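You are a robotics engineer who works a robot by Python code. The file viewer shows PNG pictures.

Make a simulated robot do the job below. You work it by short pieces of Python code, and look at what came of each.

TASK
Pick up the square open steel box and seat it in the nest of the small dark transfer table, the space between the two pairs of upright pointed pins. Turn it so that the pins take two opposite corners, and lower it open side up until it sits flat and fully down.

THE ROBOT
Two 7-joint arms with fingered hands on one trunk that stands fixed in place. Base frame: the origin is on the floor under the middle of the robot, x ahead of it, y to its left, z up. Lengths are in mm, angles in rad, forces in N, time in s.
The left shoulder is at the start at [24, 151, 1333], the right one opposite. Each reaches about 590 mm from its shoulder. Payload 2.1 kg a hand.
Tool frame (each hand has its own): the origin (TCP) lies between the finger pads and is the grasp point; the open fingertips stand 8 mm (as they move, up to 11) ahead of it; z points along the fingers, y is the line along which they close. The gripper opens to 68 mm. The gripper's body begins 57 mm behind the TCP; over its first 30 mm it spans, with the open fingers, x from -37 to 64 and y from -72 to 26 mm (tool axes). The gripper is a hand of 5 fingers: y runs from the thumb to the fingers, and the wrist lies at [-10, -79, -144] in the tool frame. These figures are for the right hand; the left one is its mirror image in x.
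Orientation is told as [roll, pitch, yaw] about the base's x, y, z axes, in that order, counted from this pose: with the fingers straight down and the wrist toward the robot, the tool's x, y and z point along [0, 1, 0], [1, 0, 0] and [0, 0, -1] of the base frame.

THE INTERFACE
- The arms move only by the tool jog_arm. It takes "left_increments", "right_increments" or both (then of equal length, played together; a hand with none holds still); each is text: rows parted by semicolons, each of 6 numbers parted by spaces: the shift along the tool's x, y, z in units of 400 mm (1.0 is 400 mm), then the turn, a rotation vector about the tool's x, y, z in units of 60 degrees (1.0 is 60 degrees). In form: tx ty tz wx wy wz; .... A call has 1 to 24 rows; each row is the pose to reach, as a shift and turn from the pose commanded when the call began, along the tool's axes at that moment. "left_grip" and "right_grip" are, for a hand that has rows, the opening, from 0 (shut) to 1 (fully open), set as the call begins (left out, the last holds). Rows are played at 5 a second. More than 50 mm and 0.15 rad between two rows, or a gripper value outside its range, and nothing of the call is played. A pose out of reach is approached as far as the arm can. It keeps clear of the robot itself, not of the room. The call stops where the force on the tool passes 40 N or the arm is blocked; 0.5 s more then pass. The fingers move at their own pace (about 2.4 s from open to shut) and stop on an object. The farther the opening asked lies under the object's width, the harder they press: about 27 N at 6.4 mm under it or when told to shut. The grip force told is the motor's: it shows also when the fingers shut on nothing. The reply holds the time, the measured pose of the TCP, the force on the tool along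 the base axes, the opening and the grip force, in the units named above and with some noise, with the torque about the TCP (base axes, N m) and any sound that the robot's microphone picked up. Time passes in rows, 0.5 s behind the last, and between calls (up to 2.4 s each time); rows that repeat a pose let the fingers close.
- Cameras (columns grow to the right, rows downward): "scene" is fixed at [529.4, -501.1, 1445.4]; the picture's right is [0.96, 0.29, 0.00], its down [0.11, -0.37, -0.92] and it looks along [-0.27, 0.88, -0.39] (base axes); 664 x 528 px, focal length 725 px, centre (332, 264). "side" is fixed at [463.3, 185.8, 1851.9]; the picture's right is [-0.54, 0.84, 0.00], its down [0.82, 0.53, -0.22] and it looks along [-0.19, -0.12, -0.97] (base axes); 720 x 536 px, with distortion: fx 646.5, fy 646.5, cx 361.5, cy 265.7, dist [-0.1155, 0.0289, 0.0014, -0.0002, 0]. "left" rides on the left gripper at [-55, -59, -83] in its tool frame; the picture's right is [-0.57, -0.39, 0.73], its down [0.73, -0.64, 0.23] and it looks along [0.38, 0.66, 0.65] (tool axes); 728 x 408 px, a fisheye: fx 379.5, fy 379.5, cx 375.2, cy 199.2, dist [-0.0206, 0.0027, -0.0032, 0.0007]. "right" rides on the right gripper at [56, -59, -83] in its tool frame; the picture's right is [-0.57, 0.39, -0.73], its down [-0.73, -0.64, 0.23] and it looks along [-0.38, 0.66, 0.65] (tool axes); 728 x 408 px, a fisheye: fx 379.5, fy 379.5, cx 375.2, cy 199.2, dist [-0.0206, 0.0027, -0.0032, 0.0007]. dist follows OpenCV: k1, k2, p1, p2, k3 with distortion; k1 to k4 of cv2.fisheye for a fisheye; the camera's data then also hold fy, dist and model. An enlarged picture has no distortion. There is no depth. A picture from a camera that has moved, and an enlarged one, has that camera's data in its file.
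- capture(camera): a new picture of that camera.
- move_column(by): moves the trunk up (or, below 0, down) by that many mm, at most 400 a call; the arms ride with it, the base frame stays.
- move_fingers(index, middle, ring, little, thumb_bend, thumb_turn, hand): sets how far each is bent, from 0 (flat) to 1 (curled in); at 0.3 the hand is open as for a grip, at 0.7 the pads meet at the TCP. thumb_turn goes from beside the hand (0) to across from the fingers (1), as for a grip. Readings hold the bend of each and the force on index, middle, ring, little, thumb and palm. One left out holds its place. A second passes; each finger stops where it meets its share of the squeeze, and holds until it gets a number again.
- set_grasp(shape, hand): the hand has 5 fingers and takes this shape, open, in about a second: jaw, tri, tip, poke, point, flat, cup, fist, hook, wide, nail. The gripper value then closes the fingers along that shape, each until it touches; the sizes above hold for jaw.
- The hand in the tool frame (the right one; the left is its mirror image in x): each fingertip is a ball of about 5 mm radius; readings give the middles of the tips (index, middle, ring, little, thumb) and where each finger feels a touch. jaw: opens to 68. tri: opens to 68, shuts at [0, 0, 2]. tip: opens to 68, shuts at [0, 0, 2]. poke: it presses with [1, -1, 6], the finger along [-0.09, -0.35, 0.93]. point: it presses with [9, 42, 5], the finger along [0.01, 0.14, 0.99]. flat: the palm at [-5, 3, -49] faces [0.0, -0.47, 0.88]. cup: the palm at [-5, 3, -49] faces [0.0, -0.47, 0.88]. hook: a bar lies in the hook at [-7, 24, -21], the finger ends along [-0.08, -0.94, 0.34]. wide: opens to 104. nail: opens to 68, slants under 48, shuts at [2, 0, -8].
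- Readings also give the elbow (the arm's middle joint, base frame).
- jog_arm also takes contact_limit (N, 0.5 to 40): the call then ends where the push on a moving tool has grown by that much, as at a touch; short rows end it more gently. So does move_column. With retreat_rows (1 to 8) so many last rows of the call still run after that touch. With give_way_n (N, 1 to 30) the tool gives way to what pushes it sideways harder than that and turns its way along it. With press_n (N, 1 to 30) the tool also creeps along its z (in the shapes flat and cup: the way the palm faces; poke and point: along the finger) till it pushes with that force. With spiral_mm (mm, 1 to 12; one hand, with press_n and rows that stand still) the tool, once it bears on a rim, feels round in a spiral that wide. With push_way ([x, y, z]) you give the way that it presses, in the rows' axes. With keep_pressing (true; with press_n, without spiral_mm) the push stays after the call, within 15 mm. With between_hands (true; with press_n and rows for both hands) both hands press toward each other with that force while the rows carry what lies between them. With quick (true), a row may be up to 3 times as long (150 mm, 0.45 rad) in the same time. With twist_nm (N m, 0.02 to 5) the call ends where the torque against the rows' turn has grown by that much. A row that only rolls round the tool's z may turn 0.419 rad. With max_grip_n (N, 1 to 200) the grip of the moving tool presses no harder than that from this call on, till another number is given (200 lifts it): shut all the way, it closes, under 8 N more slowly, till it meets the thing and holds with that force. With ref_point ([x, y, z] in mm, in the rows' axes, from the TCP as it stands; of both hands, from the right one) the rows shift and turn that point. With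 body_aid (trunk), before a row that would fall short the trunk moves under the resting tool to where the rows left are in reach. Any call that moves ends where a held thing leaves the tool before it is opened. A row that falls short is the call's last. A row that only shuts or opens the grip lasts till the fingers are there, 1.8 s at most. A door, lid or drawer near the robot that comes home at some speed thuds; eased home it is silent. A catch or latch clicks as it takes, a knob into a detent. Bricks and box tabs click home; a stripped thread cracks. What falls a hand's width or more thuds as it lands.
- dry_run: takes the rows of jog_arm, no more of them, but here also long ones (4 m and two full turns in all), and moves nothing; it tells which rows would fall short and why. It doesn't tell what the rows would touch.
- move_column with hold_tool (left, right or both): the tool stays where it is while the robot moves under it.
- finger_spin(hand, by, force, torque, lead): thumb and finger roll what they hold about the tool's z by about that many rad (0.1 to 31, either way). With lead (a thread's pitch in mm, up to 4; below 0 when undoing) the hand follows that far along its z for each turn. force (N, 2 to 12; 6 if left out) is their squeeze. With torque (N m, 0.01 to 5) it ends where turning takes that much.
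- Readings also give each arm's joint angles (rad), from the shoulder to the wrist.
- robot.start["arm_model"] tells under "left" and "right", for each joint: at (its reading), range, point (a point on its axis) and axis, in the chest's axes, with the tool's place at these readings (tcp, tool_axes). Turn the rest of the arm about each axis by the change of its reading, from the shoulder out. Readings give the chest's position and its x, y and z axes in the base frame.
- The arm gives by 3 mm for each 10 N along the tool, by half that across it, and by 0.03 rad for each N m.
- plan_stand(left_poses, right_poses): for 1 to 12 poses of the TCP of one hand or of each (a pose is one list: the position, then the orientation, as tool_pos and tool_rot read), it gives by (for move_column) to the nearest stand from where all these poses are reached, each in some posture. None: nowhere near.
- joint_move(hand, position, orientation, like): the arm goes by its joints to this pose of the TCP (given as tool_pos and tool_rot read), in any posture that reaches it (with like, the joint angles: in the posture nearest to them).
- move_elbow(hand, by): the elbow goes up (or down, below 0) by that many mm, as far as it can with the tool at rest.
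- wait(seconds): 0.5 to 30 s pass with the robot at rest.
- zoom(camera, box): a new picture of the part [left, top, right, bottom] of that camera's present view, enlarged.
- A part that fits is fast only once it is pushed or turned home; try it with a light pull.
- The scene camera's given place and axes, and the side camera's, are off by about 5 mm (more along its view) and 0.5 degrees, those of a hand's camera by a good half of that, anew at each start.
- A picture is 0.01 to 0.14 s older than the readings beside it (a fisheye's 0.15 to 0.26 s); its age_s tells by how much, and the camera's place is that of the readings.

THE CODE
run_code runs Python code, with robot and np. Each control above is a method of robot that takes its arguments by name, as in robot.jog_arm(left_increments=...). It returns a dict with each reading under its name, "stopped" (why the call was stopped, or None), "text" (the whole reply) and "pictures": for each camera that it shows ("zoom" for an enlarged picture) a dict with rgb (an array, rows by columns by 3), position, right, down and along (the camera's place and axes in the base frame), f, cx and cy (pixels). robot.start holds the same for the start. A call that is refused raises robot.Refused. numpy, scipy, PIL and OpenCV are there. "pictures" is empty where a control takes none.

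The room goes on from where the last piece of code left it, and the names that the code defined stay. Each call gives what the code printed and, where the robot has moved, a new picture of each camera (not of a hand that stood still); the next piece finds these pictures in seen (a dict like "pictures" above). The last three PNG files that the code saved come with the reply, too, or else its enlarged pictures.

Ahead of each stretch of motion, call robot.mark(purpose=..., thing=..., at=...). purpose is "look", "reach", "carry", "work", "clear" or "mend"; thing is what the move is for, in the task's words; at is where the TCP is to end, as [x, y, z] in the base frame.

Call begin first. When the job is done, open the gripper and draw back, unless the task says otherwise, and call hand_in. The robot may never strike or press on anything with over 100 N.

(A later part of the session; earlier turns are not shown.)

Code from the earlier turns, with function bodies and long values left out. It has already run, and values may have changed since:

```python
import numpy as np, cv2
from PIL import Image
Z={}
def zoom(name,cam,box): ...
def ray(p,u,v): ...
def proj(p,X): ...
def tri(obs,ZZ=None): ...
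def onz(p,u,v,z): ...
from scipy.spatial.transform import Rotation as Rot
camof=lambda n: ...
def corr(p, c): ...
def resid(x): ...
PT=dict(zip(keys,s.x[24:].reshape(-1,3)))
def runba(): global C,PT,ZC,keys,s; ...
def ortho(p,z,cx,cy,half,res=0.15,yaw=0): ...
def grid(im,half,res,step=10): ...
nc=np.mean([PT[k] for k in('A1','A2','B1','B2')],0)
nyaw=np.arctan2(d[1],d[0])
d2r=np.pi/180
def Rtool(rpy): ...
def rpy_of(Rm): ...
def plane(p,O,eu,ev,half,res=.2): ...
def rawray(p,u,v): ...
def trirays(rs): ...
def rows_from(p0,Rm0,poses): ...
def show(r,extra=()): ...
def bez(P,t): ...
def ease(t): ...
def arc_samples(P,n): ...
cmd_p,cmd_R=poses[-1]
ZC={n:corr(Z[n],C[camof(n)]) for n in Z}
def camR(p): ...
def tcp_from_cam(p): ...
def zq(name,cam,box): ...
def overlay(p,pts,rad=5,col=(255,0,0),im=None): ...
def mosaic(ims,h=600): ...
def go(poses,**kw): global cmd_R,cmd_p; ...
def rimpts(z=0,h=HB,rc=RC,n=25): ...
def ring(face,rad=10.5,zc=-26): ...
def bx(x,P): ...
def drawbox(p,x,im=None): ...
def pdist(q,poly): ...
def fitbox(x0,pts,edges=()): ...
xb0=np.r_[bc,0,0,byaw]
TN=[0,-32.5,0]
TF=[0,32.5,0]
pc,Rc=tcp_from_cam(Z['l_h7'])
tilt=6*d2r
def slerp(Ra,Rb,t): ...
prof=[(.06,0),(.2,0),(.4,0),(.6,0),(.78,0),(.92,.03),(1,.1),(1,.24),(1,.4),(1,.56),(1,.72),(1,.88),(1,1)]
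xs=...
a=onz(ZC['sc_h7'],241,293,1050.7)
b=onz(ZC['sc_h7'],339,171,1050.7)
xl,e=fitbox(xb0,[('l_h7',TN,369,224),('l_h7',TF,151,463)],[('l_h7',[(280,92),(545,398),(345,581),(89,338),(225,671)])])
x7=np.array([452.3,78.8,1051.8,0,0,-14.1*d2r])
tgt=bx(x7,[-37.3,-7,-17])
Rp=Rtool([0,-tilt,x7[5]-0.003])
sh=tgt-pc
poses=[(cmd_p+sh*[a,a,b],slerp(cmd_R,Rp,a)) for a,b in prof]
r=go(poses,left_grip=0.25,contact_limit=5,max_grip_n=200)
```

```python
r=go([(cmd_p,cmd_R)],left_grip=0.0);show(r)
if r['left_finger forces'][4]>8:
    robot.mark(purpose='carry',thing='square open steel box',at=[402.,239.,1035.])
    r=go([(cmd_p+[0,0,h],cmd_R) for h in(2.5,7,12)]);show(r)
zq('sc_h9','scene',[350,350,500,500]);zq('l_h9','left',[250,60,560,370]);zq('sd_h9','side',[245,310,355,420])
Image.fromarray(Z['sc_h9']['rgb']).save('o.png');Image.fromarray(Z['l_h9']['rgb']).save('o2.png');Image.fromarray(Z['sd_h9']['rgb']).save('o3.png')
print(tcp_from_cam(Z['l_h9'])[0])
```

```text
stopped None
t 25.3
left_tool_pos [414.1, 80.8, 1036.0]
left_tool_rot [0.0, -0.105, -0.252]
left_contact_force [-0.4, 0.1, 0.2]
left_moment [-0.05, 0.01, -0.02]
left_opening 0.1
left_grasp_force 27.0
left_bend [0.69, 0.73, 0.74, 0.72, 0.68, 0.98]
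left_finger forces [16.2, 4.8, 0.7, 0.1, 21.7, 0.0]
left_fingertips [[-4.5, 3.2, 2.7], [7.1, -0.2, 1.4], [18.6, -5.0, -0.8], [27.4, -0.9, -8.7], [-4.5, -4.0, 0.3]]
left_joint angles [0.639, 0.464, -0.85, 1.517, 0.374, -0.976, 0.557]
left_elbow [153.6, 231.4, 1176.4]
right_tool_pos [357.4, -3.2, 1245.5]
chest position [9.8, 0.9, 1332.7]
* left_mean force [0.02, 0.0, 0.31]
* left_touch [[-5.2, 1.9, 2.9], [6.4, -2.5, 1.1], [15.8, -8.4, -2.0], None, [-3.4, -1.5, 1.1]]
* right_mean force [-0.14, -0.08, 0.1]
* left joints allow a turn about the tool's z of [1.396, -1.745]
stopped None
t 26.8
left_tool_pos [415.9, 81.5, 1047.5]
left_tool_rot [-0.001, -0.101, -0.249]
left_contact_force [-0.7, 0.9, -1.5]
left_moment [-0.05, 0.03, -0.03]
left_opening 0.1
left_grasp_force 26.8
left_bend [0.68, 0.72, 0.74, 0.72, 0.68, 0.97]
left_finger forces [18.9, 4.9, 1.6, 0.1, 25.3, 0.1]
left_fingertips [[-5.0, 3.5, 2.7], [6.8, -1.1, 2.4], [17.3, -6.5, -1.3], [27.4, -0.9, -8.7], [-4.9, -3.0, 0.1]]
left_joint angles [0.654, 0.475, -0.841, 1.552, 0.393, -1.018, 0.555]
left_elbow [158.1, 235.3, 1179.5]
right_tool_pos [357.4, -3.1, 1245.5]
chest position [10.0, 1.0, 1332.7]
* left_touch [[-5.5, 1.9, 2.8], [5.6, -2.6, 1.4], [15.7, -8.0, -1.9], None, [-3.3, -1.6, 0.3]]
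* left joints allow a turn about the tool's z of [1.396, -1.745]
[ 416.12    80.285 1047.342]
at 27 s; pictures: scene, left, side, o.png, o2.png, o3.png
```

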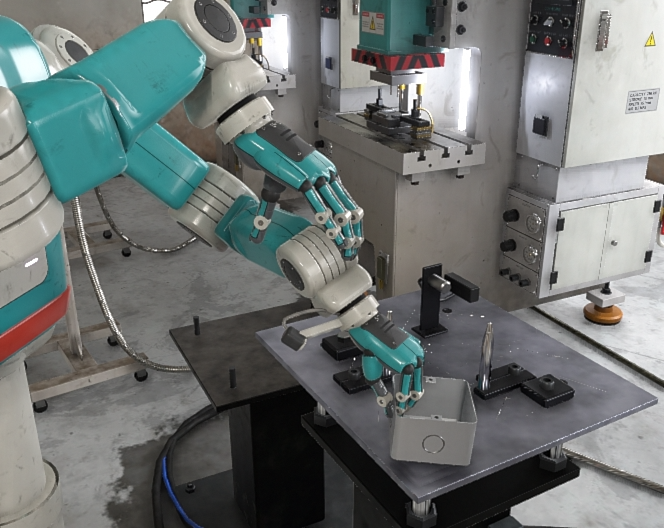

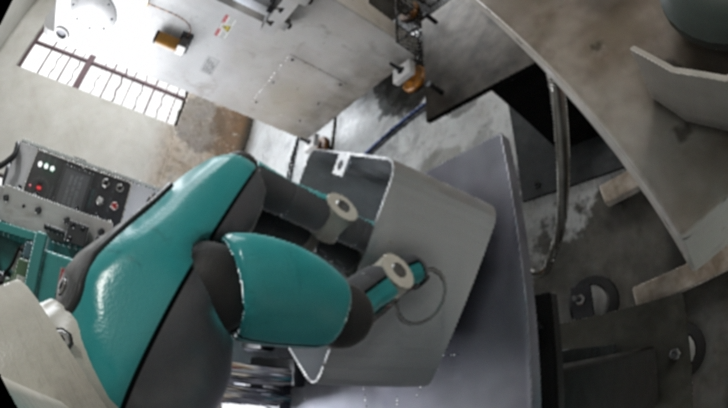

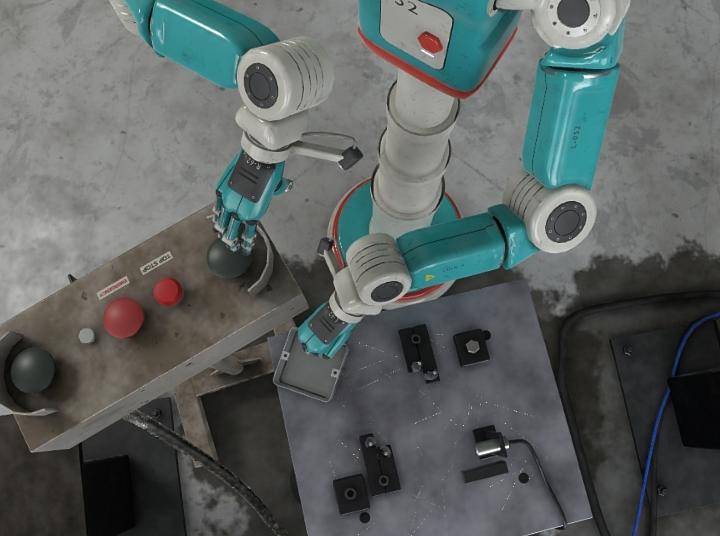

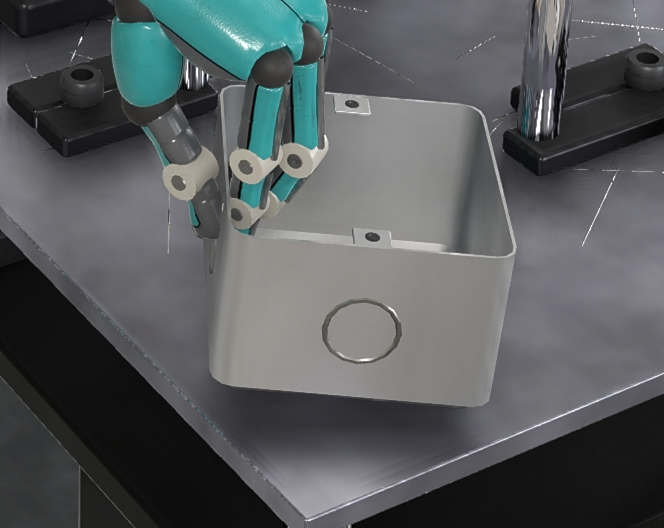

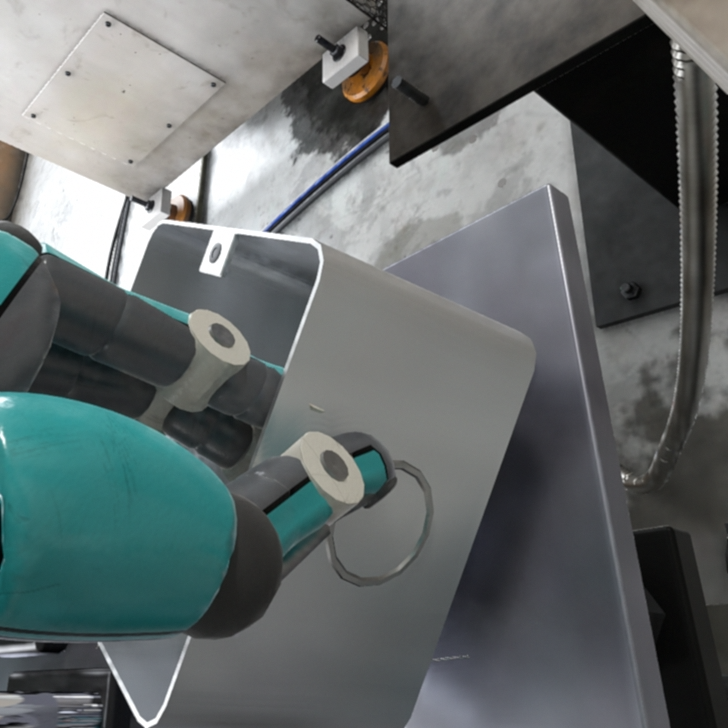

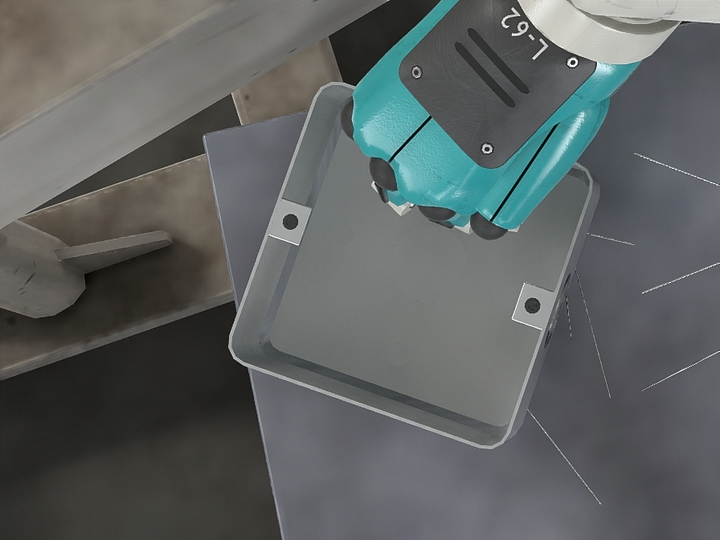

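```python
xi=np.r_[445,100,1062,0,0,14*d2r]
x9,e=fitbox(xi,[('sc_h9',TN,372,237),('sc_h9',TF,352,104),('sd_h9',TN,290,221.5),('sd_h9',TF,532,305.5)],
 [('sc_h9',[(513,250),(480,110),(223,90),(450,252.5)]),('sd_h9',[(232,350),(496,446),(330,85),(595,180)])]);print(x9[:3],np.degrees(x9[3:]),e)
xl,e=fitbox(x9,[('l_h9',TN,215,253)],[('l_h9',[(163,223),(316,243),(285,370),(148,724),(102,645),(186,642),(270,234),(135,285)])]);print(xl[:3],np.degrees(xl[3:]),e)
Image.fromarray(mosaic([drawbox(ZC['sc_h9'],x9),drawbox(ZC['sd_h9'],x9)],600)).save('o.png')
Image.fromarray(mosaic([drawbox(ZC['l_h9'],x9),drawbox(ZC['l_h9'],xl)],728)).save('o2.png')
print(bx(x9,rimpts(-50))[:,2].min())
print('sensor top',tri([('sc_pins',262,51),('sd_all',513,315)],ZC),tri([('sc_pins',312,43),('sd_all',528,366)],ZC),tri([('sc_pins',407,104),('sd_all',429,427)],ZC))
```

```text
[ 450.111   95.024 1059.464] [ 0.01  3.67 14.05] [-0.522 -0.676 -0.432 -0.926  1.329  0.538  0.794  0.104  0.698  0.624  0.692  0.047  1.28   1.826  1.421  4.662]
[ 449.787   93.68  1058.194] [-0.571  5.217 14.522] [ 0.746 -1.073  0.61   0.691  0.501  0.35  -0.574 -0.976 -0.055 -0.364]
1007.1603160074134
sensor top (array([ 396.888,  329.602, 1093.613]), [0.3, 0.3]) (array([ 416.567,  349.568, 1092.289]), [1.3, 1.3]) (array([ 468.779,  324.202, 1076.747]), [0.8, 0.8])
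at 27 s; pictures: o.png, o2.png
```

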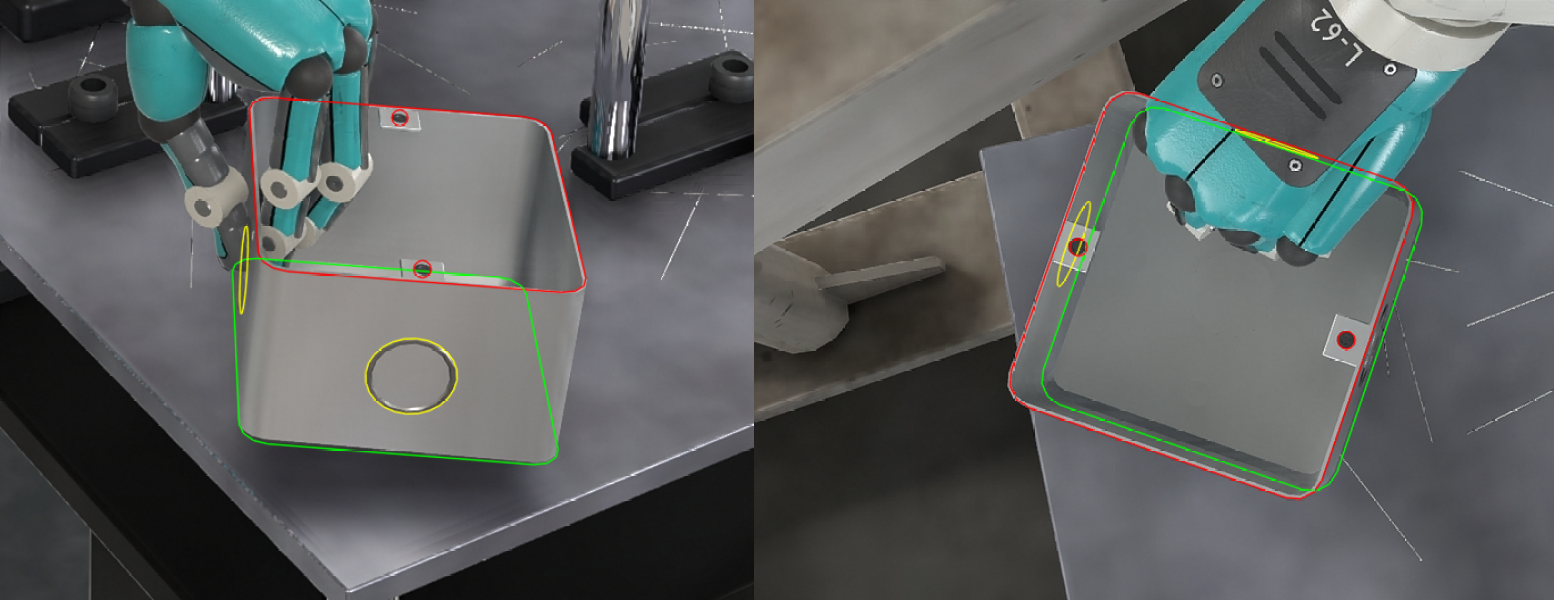

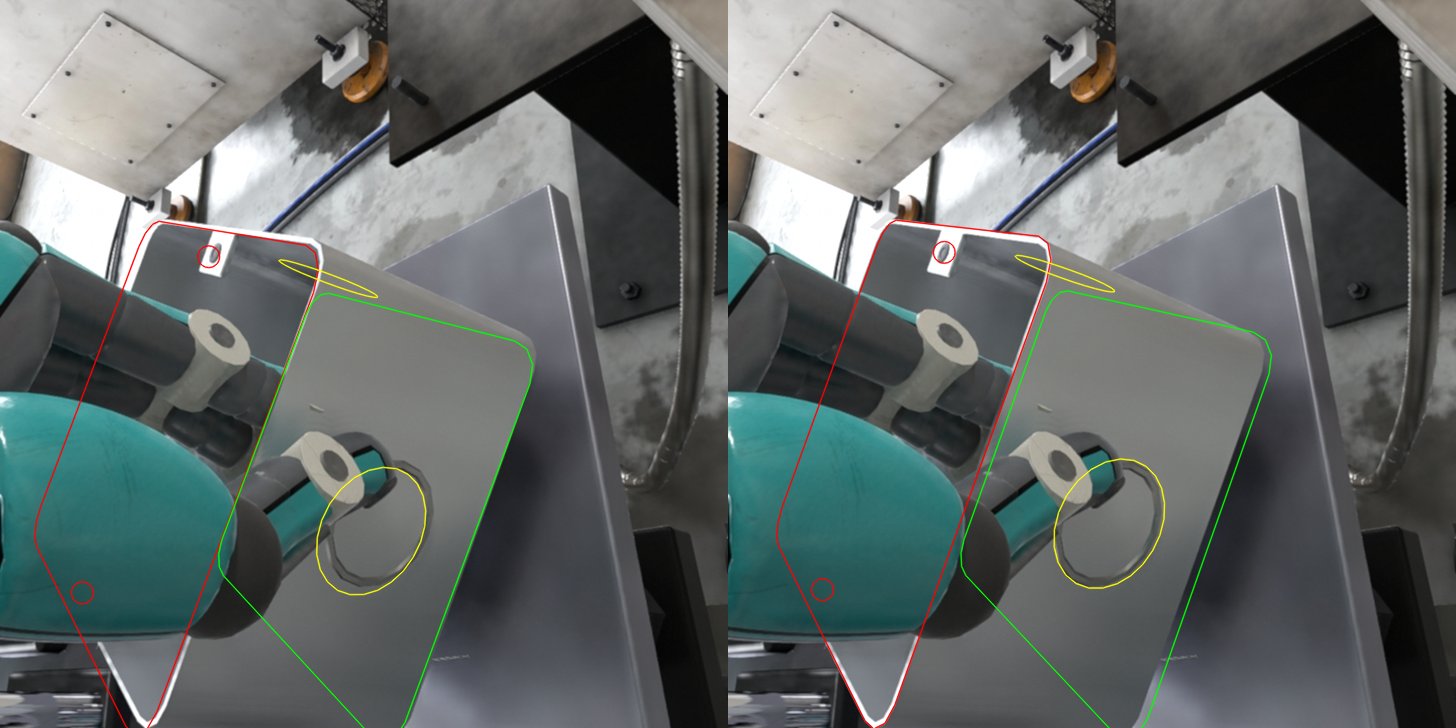

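```python
xb=x9.copy();xb[3]=-0.2*d2r;xb[4]=4.4*d2r
pc,Rc=tcp_from_cam(Z['l_h9'])
print('cmd-true',cmd_p-pc)
Rb=Rot.from_euler('xyz',xb[3:]).as_matrix()
NY=nyaw+np.pi/4
Rn=Rot.from_euler('z',NY).as_matrix()
def hand_for(pb,Rbb,xb,pc):
    Rb=Rot.from_euler('xyz',xb[3:]).as_matrix()
    D=Rbb@Rb.T
    return cmd_p+(pb+D@(pc-xb[:3])-pc),D@cmd_R
pts,f=arc_samples([xb[:3],[450,95,1150],[445,125,1160],[nc[0],nc[1],1160],[nc[0],nc[1],1137]],15)
fr=[ease(np.clip((x-.1)/.8,0,1)) for x in f]
poses=[hand_for(p,slerp(Rb,Rn,a),xb,pc) for p,a in zip(pts,fr)]
clear=[]
for p,a in zip(pts,fr):
    Rm=slerp(Rb,Rn,a);q=np.array([(PT[k]-p)@Rm+[0,0,25] for k in('A1','A2','B1','B2')])
    clear.append(np.linalg.norm(np.maximum(np.abs(q)-[37.5,37.5,25],0),axis=1).min())
print(np.c_[np.array(pts),clear]);print(poses[-1][0],rpy_of(poses[-1][1]))
dr=robot.dry_run(left_increments=rows_from(cmd_p,cmd_R,poses+[(poses[-1][0]-[0,0,90],poses[-1][1])]))['text'];print(dr)
assert dr.startswith('every row') and min(clear)>9
robot.mark(purpose='carry',thing='square open steel box',at=[float(poses[-1][0][0]),float(poses[-1][0][1]),1035.])
r=go(poses);show(r)
zq('sc_n1','scene',[365,235,515,385]);zq('l_n1','left',[280,120,620,408]);zq('sd_n1','side',[345,350,470,475])
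Image.fromarray(Z['sc_n1']['rgb']).save('o.png');Image.fromarray(Z['l_n1']['rgb']).save('o2.png');Image.fromarray(Z['sd_n1']['rgb']).save('o3.png')
print(tcp_from_cam(Z['l_n1'])[0])
```

```text
cmd-true [ 1.046  2.754 -1.174]
[[ 450.107   95.032 1061.933   71.541]
 [ 450.078   95.155 1068.879   69.998]
 [ 449.977   95.7   1079.6     68.596]
 [ 449.714   97.266 1093.341   67.304]
 [ 449.137  100.951 1109.138   63.856]
 [ 448.012  108.521 1125.336   57.231]
 [ 446.179  121.43  1139.023   48.8  ]
 [ 443.854  138.418 1147.831   45.247]
 [ 441.418  156.734 1152.14    41.449]
 [ 439.105  174.503 1153.268   34.811]
 [ 437.05   190.569 1152.131   28.012]
 [ 435.36   203.969 1149.201   22.521]
 [ 434.161  213.589 1144.686   18.645]
 [ 433.626  217.922 1139.422   15.485]
 [ 433.576  218.331 1137.      13.817]]
[ 414.214  191.408 1120.915] [ 0.04  -0.171  0.301]
every row is in reach
left fingertips at the last pose, as now bent (base frame): [[418.0, 187.0, 1029.0], [410.0, 196.0, 1029.0], [401.0, 203.0, 1032.0], [402.0, 214.0, 1040.0], [411.0, 184.0, 1030.0]]
stopped None
t 30.2
left_tool_pos [413.5, 189.7, 1122.0]
left_tool_rot [0.045, -0.168, 0.297]
left_contact_force [0.5, -0.5, -1.0]
left_moment [0.01, 0.04, -0.01]
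left_opening 0.1
left_grasp_force 26.7
left_bend [0.69, 0.72, 0.74, 0.72, 0.68, 0.96]
left_finger forces [20.4, 3.7, 2.4, 0.0, 26.5, 0.0]
left_fingertips [[-5.0, 3.5, 2.4], [6.8, -1.1, 2.4], [17.2, -6.0, -2.8], [27.4, -0.9, -8.7], [-3.9, -3.8, -0.1]]
left_joint angles [0.663, 0.675, -0.656, 1.833, 0.239, -1.456, 0.923]
left_elbow [148.4, 274.6, 1199.0]
right_tool_pos [355.6, -1.6, 1245.6]
chest position [9.8, 1.2, 1332.5]
* left_touch [[-4.4, 2.2, 2.8], [4.9, -3.4, 2.1], [15.8, -9.1, -2.1], None, [-3.2, -1.8, 1.1]]
* left joints allow a turn about the tool's z of [2.269, -2.094]
[ 414.782  188.86  1123.108]
at 30 s; pictures: scene, left, side, o.png, o2.png, o3.png
```

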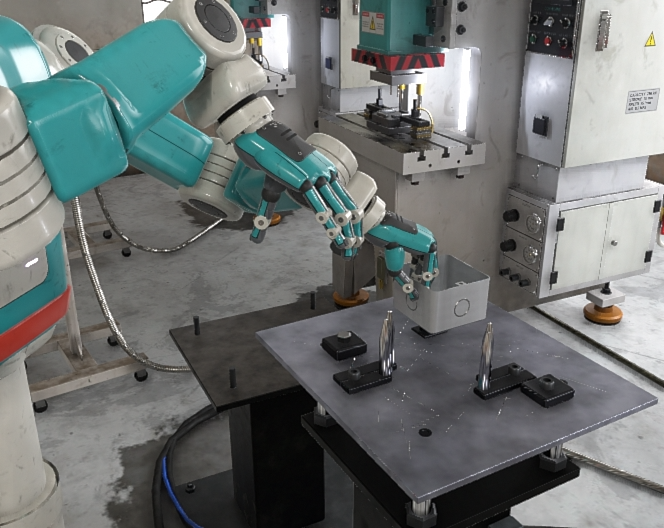

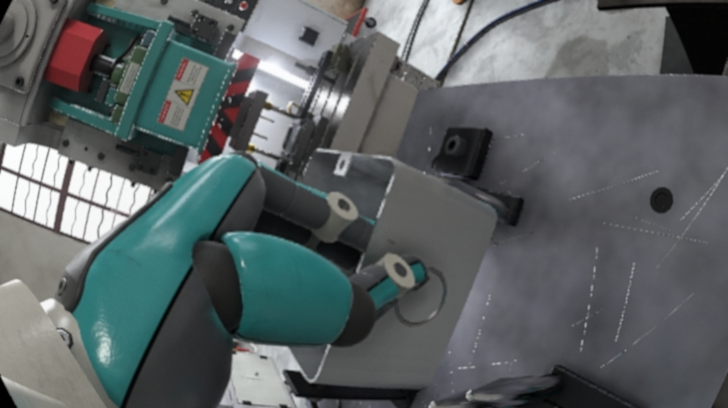

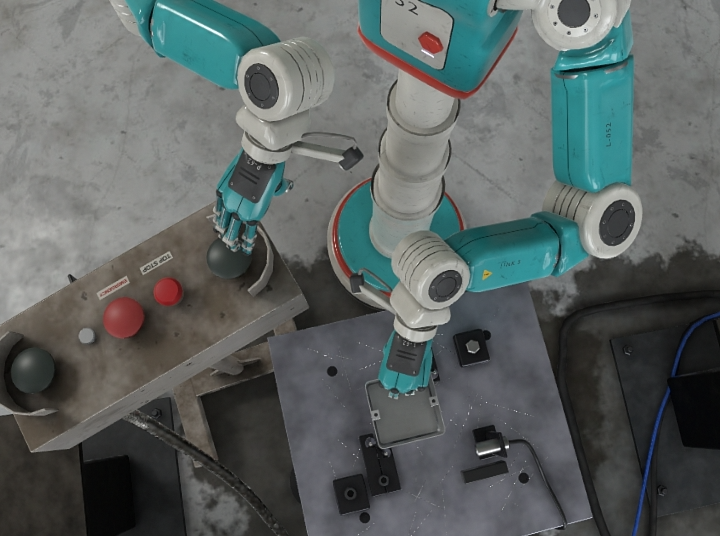

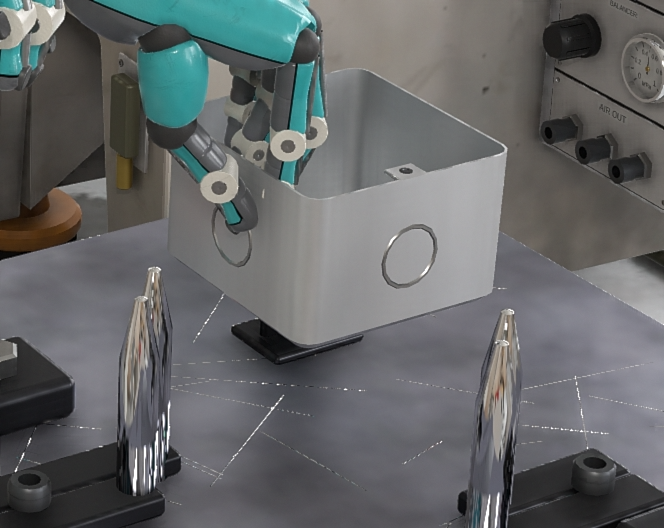

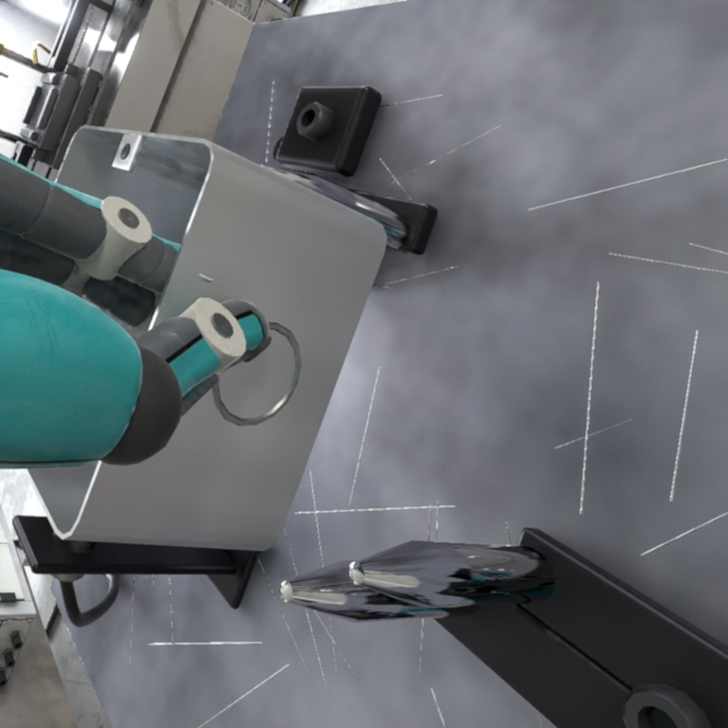

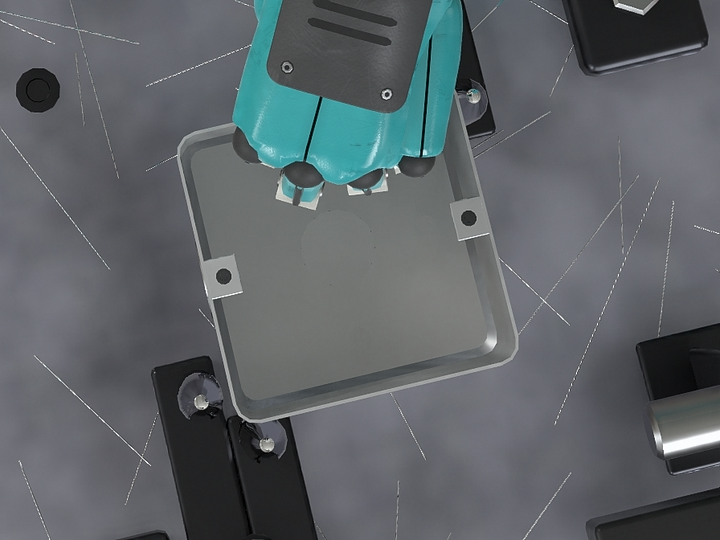

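```python
xi=np.r_[nc[0],nc[1],1137,0,0,NY]
x10,e=fitbox(xi,[('sc_n1',TN,406,171),('sd_n1',TN,223.5,276),('sd_n1',TF,469,218)],
 [('sc_n1',[(505,149),(358,69),(316,197),(430,105),(370,187)]),('sd_n1',[(182,143),(246,419),(515,354),(380,394),(208,132),(495,270),(192,210)])]);print(x10[:3],np.degrees(x10[3:]),e)
xl,e=fitbox(x10,[('l_n1',TN,126,151)],[('l_n1',[(82,128),(210,145),(181,246),(63,537),(30,472),(99,465),(170,137),(59,178)])]);print(xl[:3],np.degrees(xl[3:]),e)
pins=[PT[k] for k in('A1','A2','B1','B2')]
Image.fromarray(mosaic([overlay(ZC[n],pins,2,im=drawbox(ZC[n],x10)) for n in('sc_n1','sd_n1')],600)).save('o.png')
Image.fromarray(overlay(ZC['l_n1'],pins,2,im=drawbox(ZC['l_n1'],x10))).save('o2.png')
print('bottom centre offset',bx(x10,[0,0,-50])-nc,np.degrees(NY))
```

```text
[ 435.55  217.55 1137.49] [ 1.532  0.947 45.534] [ 0.167 -0.491 -0.376  0.724 -0.516  2.304  0.063  0.113 -0.176 -0.114 -0.292  1.432  0.525  2.235  0.49  -1.424 -3.616 -1.717]
[ 435.95   216.904 1136.695] [ 0.434  0.865 45.887] [ 0.165 -0.366  0.092  0.998 -0.238  0.612 -1.123 -0.52  -0.794  0.411]
bottom centre offset [ 0.442 -0.434 10.53 ] 45.905704050984184
at 30 s; pictures: o.png, o2.png
```

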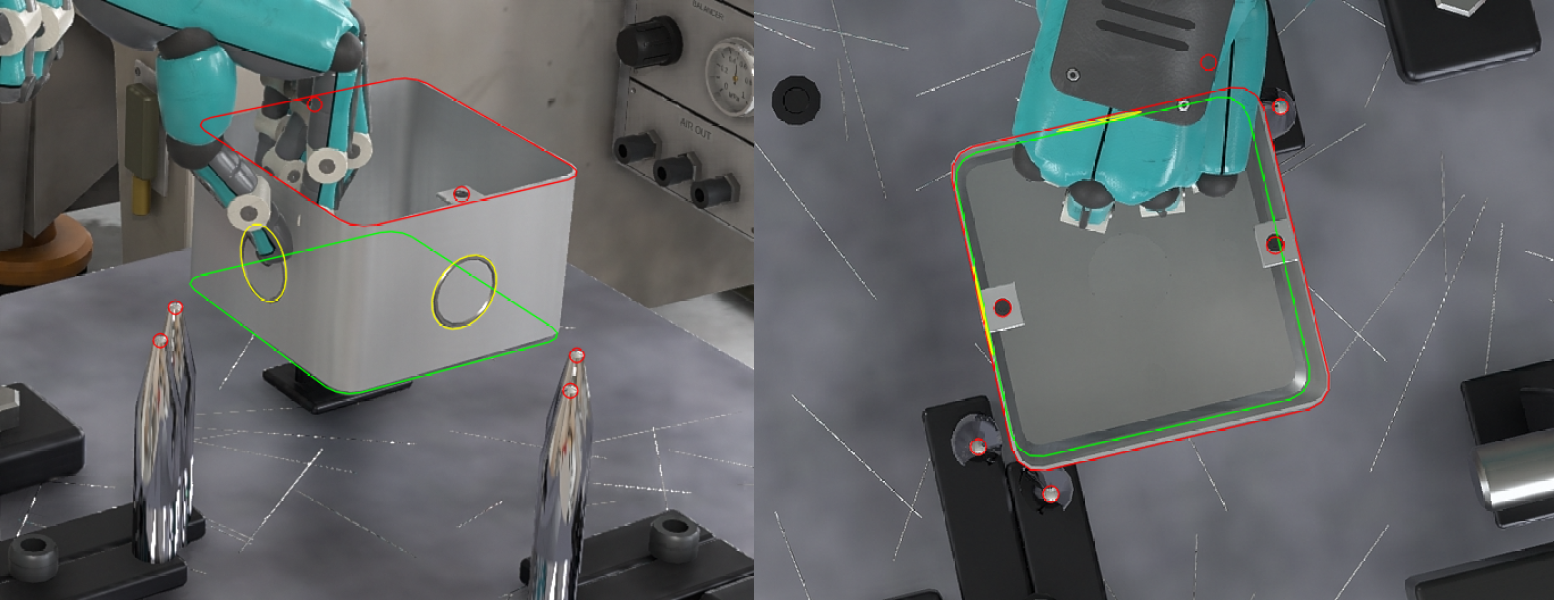

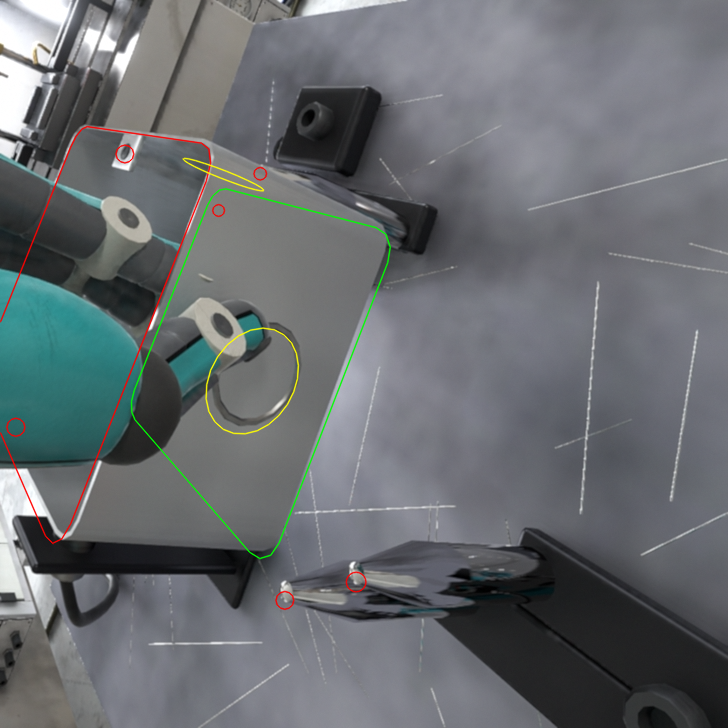

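```python
xb=np.r_[435.6,217.5,1137.2,0.9*d2r,0.9*d2r,45.7*d2r]
pc,Rc=tcp_from_cam(Z['l_n1'])
Rb=Rot.from_euler('xyz',xb[3:]).as_matrix()
dz=list(np.arange(4.5,82,4.8))+[84.5,86.5,88,89]
poses=[]
for i,h in enumerate(dz):
    a=min(1,(i+1)/3)
    p=np.r_[xb[:2]+(nc[:2]-xb[:2])*a,xb[2]-h]
    poses.append(hand_for(p,slerp(Rb,Rn,a),xb,pc))
robot.mark(purpose='carry',thing='square open steel box',at=[float(poses[-1][0][0]),float(poses[-1][0][1]),1035.])
r=go(poses,contact_limit=6);show(r)
zq('sc_n2','scene',[365,290,515,420]);zq('l_n2','left',[280,120,620,408]);zq('sd_n2','side',[345,350,470,475])
Image.fromarray(Z['sc_n2']['rgb']).save('o.png');Image.fromarray(Z['l_n2']['rgb']).save('o2.png');Image.fromarray(Z['sd_n2']['rgb']).save('o3.png')
print(tcp_from_cam(Z['l_n2'])[0],cmd_p)
```

```text
stopped None
t 34.6
left_tool_pos [411.0, 189.6, 1034.0]
left_tool_rot [0.035, -0.192, 0.305]
left_contact_force [1.1, -0.1, 5.3]
left_moment [-0.04, 0.01, -0.01]
left_opening 0.1
left_grasp_force 26.9
left_bend [0.69, 0.72, 0.74, 0.72, 0.68, 0.95]
left_finger forces [20.8, 4.0, 2.5, 0.1, 27.5, 0.1]
left_fingertips [[-5.0, 3.5, 2.4], [6.8, -1.1, 2.4], [17.2, -6.0, -2.8], [27.4, -0.9, -8.7], [-3.9, -3.8, -0.1]]
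left_joint angles [0.49, 0.602, -0.712, 1.607, 0.028, -1.141, 1.04]
left_elbow [126.3, 261.8, 1171.5]
right_tool_pos [356.8, -2.6, 1245.3]
chest position [8.2, 1.0, 1333.3]
* left_touch [[-4.8, 3.0, 2.7], [5.9, -3.3, 0.3], [15.7, -9.2, -3.0], None, [-2.7, -2.1, 0.4]]
* left joints allow a turn about the tool's z of [1.92, -1.745]
[ 411.236  189.232 1036.813] [ 412.614  192.167 1031.448]
at 35 s; pictures: scene, left, side, o.png, o2.png, o3.png
```

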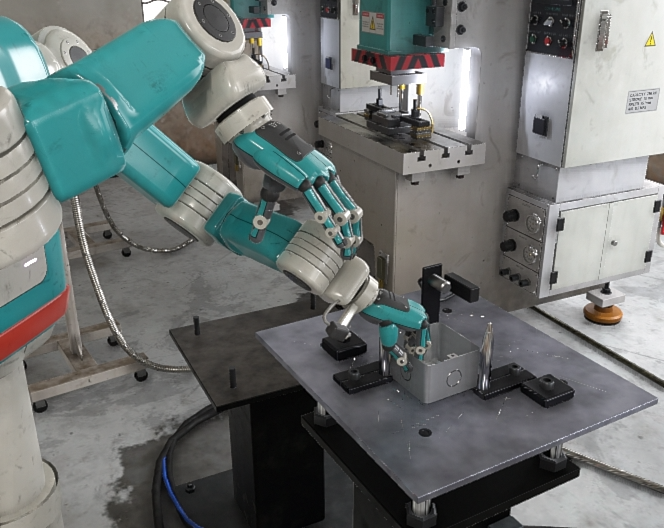

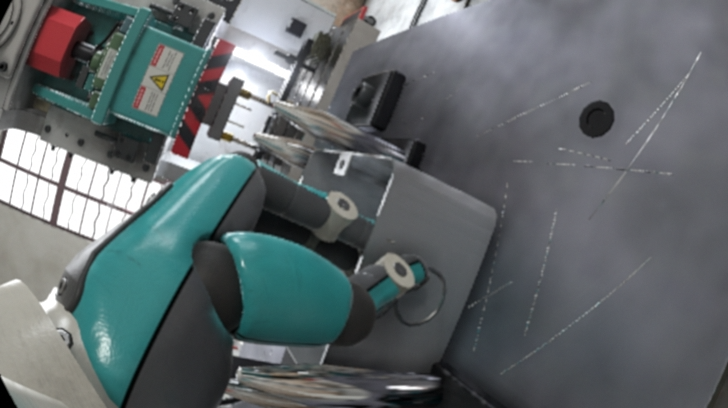

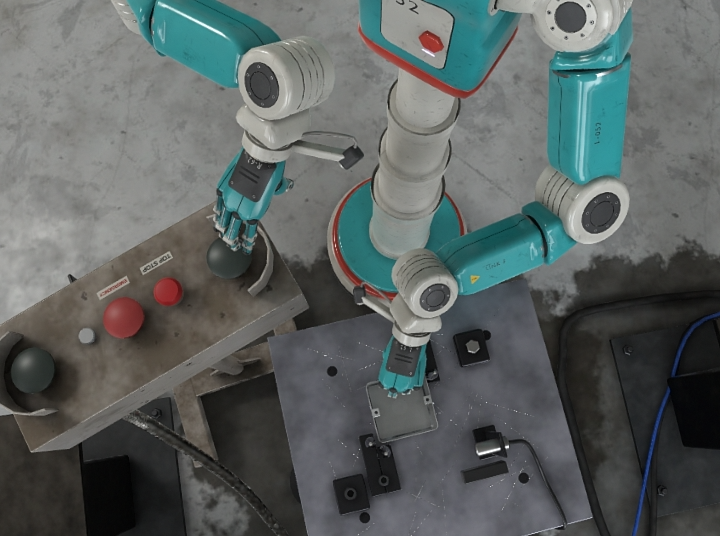

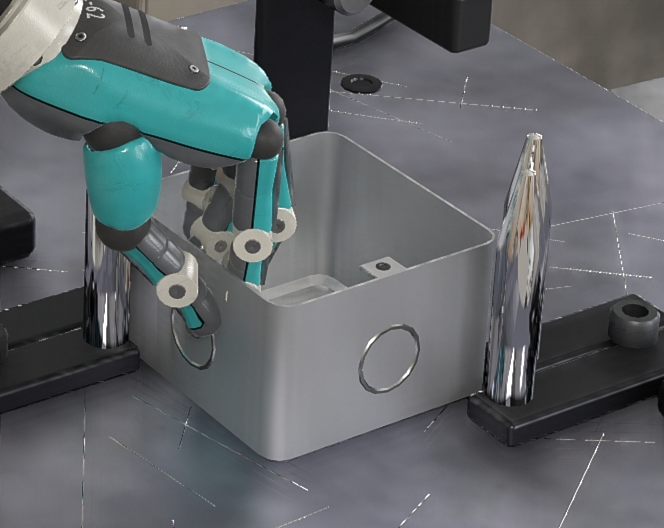

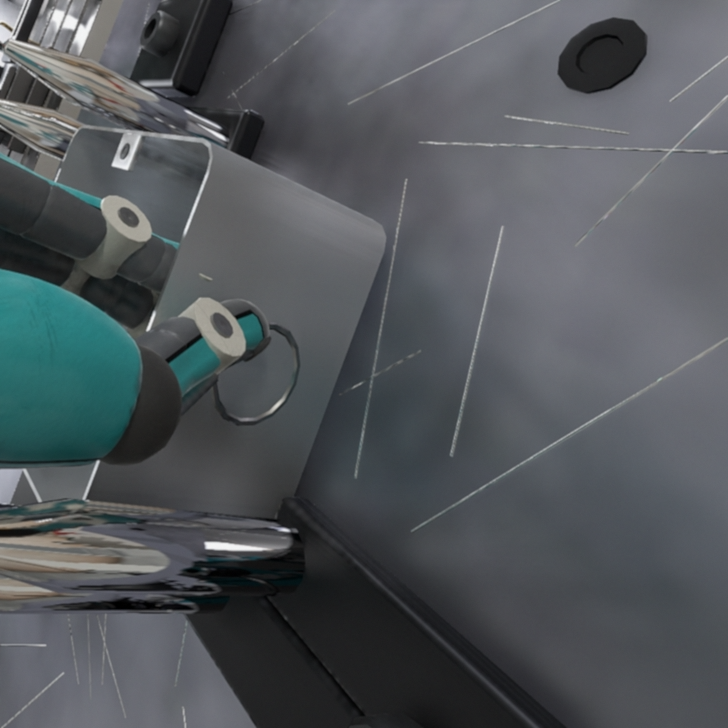

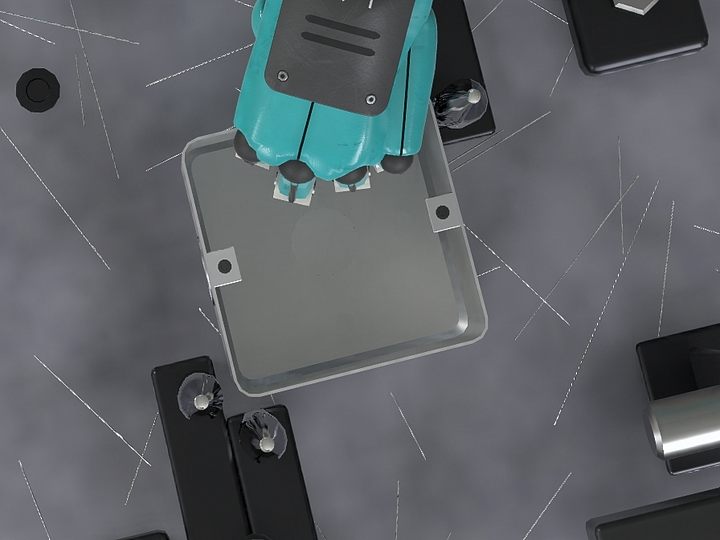

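```python
xi=np.r_[nc[0],nc[1],1051,0,0,NY]
x11,e=fitbox(xi,[('sc_n2',TN,383,267),('sd_n2',TN,224.5,266.5),('sd_n2',TF,442.5,212.5)],
 [('sc_n2',[(493,237),(330,132),(281,305),(410,181),(340,290)]),('sd_n2',[(185,150),(248,394),(485,332),(370,369),(210,137),(468,260),(196,210)])]);print(x11[:3],np.degrees(x11[3:]),e)
print('offset in nest axes',(x11[:3]-nc)@Rn)
pc,Rc=tcp_from_cam(Z['l_n2'])
Rb=Rot.from_euler('xyz',x11[3:]).as_matrix()
for nm,t in dict(index=[-4.5,12,3.5],middle=[7,12,3],ring=[17.5,12,0],little=[28.2,13,-7.6],littlePIP=[28,22,-30],thumb=[-.8,-12,2],little26=[28.2,19.1,-7.6]).items():
    print(nm,(pc+Rc@np.array(t)-x11[:3])@Rb)
print('pins in tool',(np.array(pins)-pc)@Rc)
```

```text
[ 431.736  217.182 1051.222] [ 0.835  0.67  46.105] [ 0.4    0.174 -0.156 -0.025  0.239  1.359  0.108  0.751  0.914 -1.405 -1.286  1.13   0.134  1.566  1.056 -1.049 -2.503 -0.95 ]
offset in nest axes [ -2.106   0.522 -25.762]
index [-25.314 -14.659 -15.784]
middle [-19.977  -4.488 -15.02 ]
ring [-15.598   4.994 -11.835]
little [-11.155  14.542  -3.939]
littlePIP [-7.853 11.899 19.829]
thumb [-44.491  -0.081 -19.204]
little26 [-5.911 11.695 -2.674]
pins in tool [[ 28.199 -18.36  -43.599]
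 [ 48.575 -12.489 -41.843]
 [ -4.357  86.752 -24.227]
 [ 15.928  92.747 -22.435]]
at 35 s; pictures: none, as the robot has not moved
```

```python
end=np.array([360,205,1175.])
pts,f=arc_samples([cmd_p,cmd_p+[0,0,70],cmd_p+[0,0,110],end],10)
poses=[(cmd_p,cmd_R)]+[(p,cmd_R) for p in pts]
dr=robot.dry_run(left_increments=rows_from(cmd_p,cmd_R,poses))['text'];print(dr);print(np.array(pts))
assert dr.startswith('every row')
robot.mark(purpose='clear',thing='square open steel box',at=[float(a) for a in end])
r=go(poses,left_grip=0.38);show(r)
zq('sc_n3','scene',[365,290,515,420]);zq('sd_n3','side',[345,350,470,475])
Image.fromarray(Z['sc_n3']['rgb']).save('o.png');Image.fromarray(Z['sd_n3']['rgb']).save('o3.png')
```

```text
every row is in reach
left fingertips at the last pose, as now bent (base frame): [[362.0, 200.0, 1173.0], [355.0, 209.0, 1173.0], [347.0, 217.0, 1177.0], [347.0, 227.0, 1184.0], [355.0, 197.0, 1174.0]]
[[ 412.614  192.167 1036.008]
 [ 412.584  192.174 1048.385]
 [ 412.303  192.243 1066.621]
 [ 411.035  192.552 1088.726]
 [ 407.209  193.485 1112.482]
 [ 398.925  195.506 1134.961]
 [ 386.508  198.534 1152.978]
 [ 373.502  201.707 1165.335]
 [ 363.735  204.089 1172.548]
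 [ 360.     205.    1175.   ]]
stopped None
t 39.0
left_tool_pos [357.3, 202.9, 1172.8]
left_tool_rot [0.033, -0.191, 0.308]
left_contact_force [-0.2, -0.3, 0.4]
left_moment [0.01, -0.01, -0.01]
left_opening 39.3
left_grasp_force 0.1
left_bend [0.47, 0.47, 0.47, 0.46, 0.48, 1.0]
left_finger forces [0.0, 0.0, 0.1, 0.0, 0.0, 0.1]
left_fingertips [[-4.9, 24.4, 2.8], [6.7, 24.1, 3.3], [17.6, 24.1, -0.6], [28.6, 26.5, -7.8], [-0.1, -25.4, 1.7]]
left_joint angles [0.562, 0.836, -0.466, 2.238, 0.367, -1.705, 0.949]
left_elbow [121.1, 303.3, 1212.4]
right_tool_pos [355.6, -1.9, 1245.2]
chest position [8.9, 2.6, 1332.6]
* left joints allow a turn about the tool's z of [4.014, -0.524]
at 39 s; pictures: scene, left, side, o.png, o3.png
```

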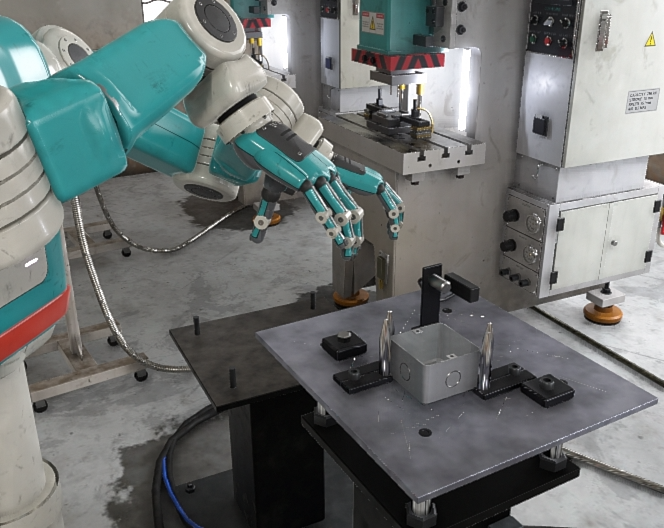

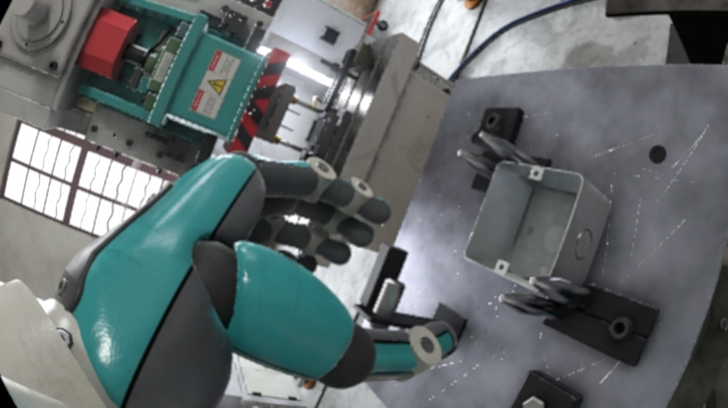

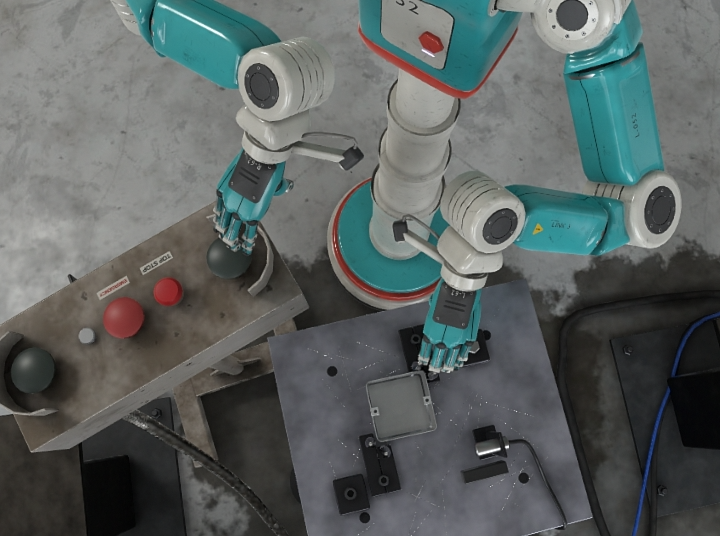

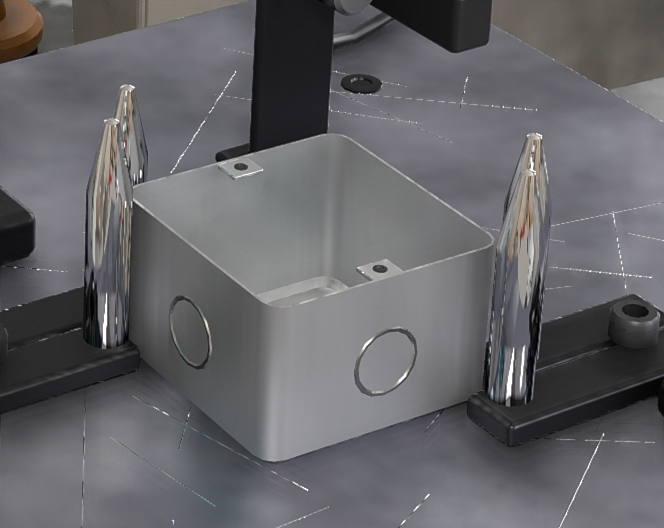

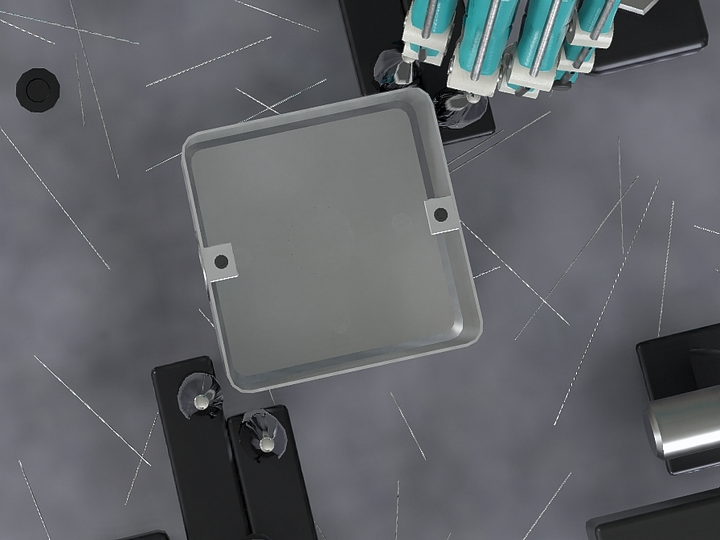

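```python
print(tri([('sc_n3',380,269),('sd_n3',221.5,261.5)],ZC),tri([('sc_n3',241,167),('sd_n3',441,215)],ZC))
x12,e=fitbox(xi,[('sc_n3',TN,380,269),('sc_n3',TF,241,167),('sd_n3',TN,221.5,261.5),('sd_n3',TF,441,215)],
 [('sc_n3',[(491,240),(333,135),(275,306),(133,192)]),('sd_n3',[(185,145),(243,390),(480,335),(420,89)])]);print(x12[:3],np.degrees(x12[3:]),e)
print('offset in nest axes',(x12[:3]-nc)@Rn)
```

```text
(array([ 454.43 ,  193.203, 1050.878]), [0.0, 0.0]) (array([ 408.734,  239.5  , 1051.006]), [0.1, 0.1])
[ 431.485  216.424 1050.879] [-0.321 -0.842 44.632] [-0.396 -0.836  0.018  0.888  0.469 -0.129  0.327 -0.388 -0.388 -0.192 -0.641 -1.054  1.13   0.227  1.496  1.731]
offset in nest axes [ -2.825   0.175 -26.106]
at 39 s; pictures: none, as the robot has not moved
```

Request:
hand_in()

```text
Handed in.
```

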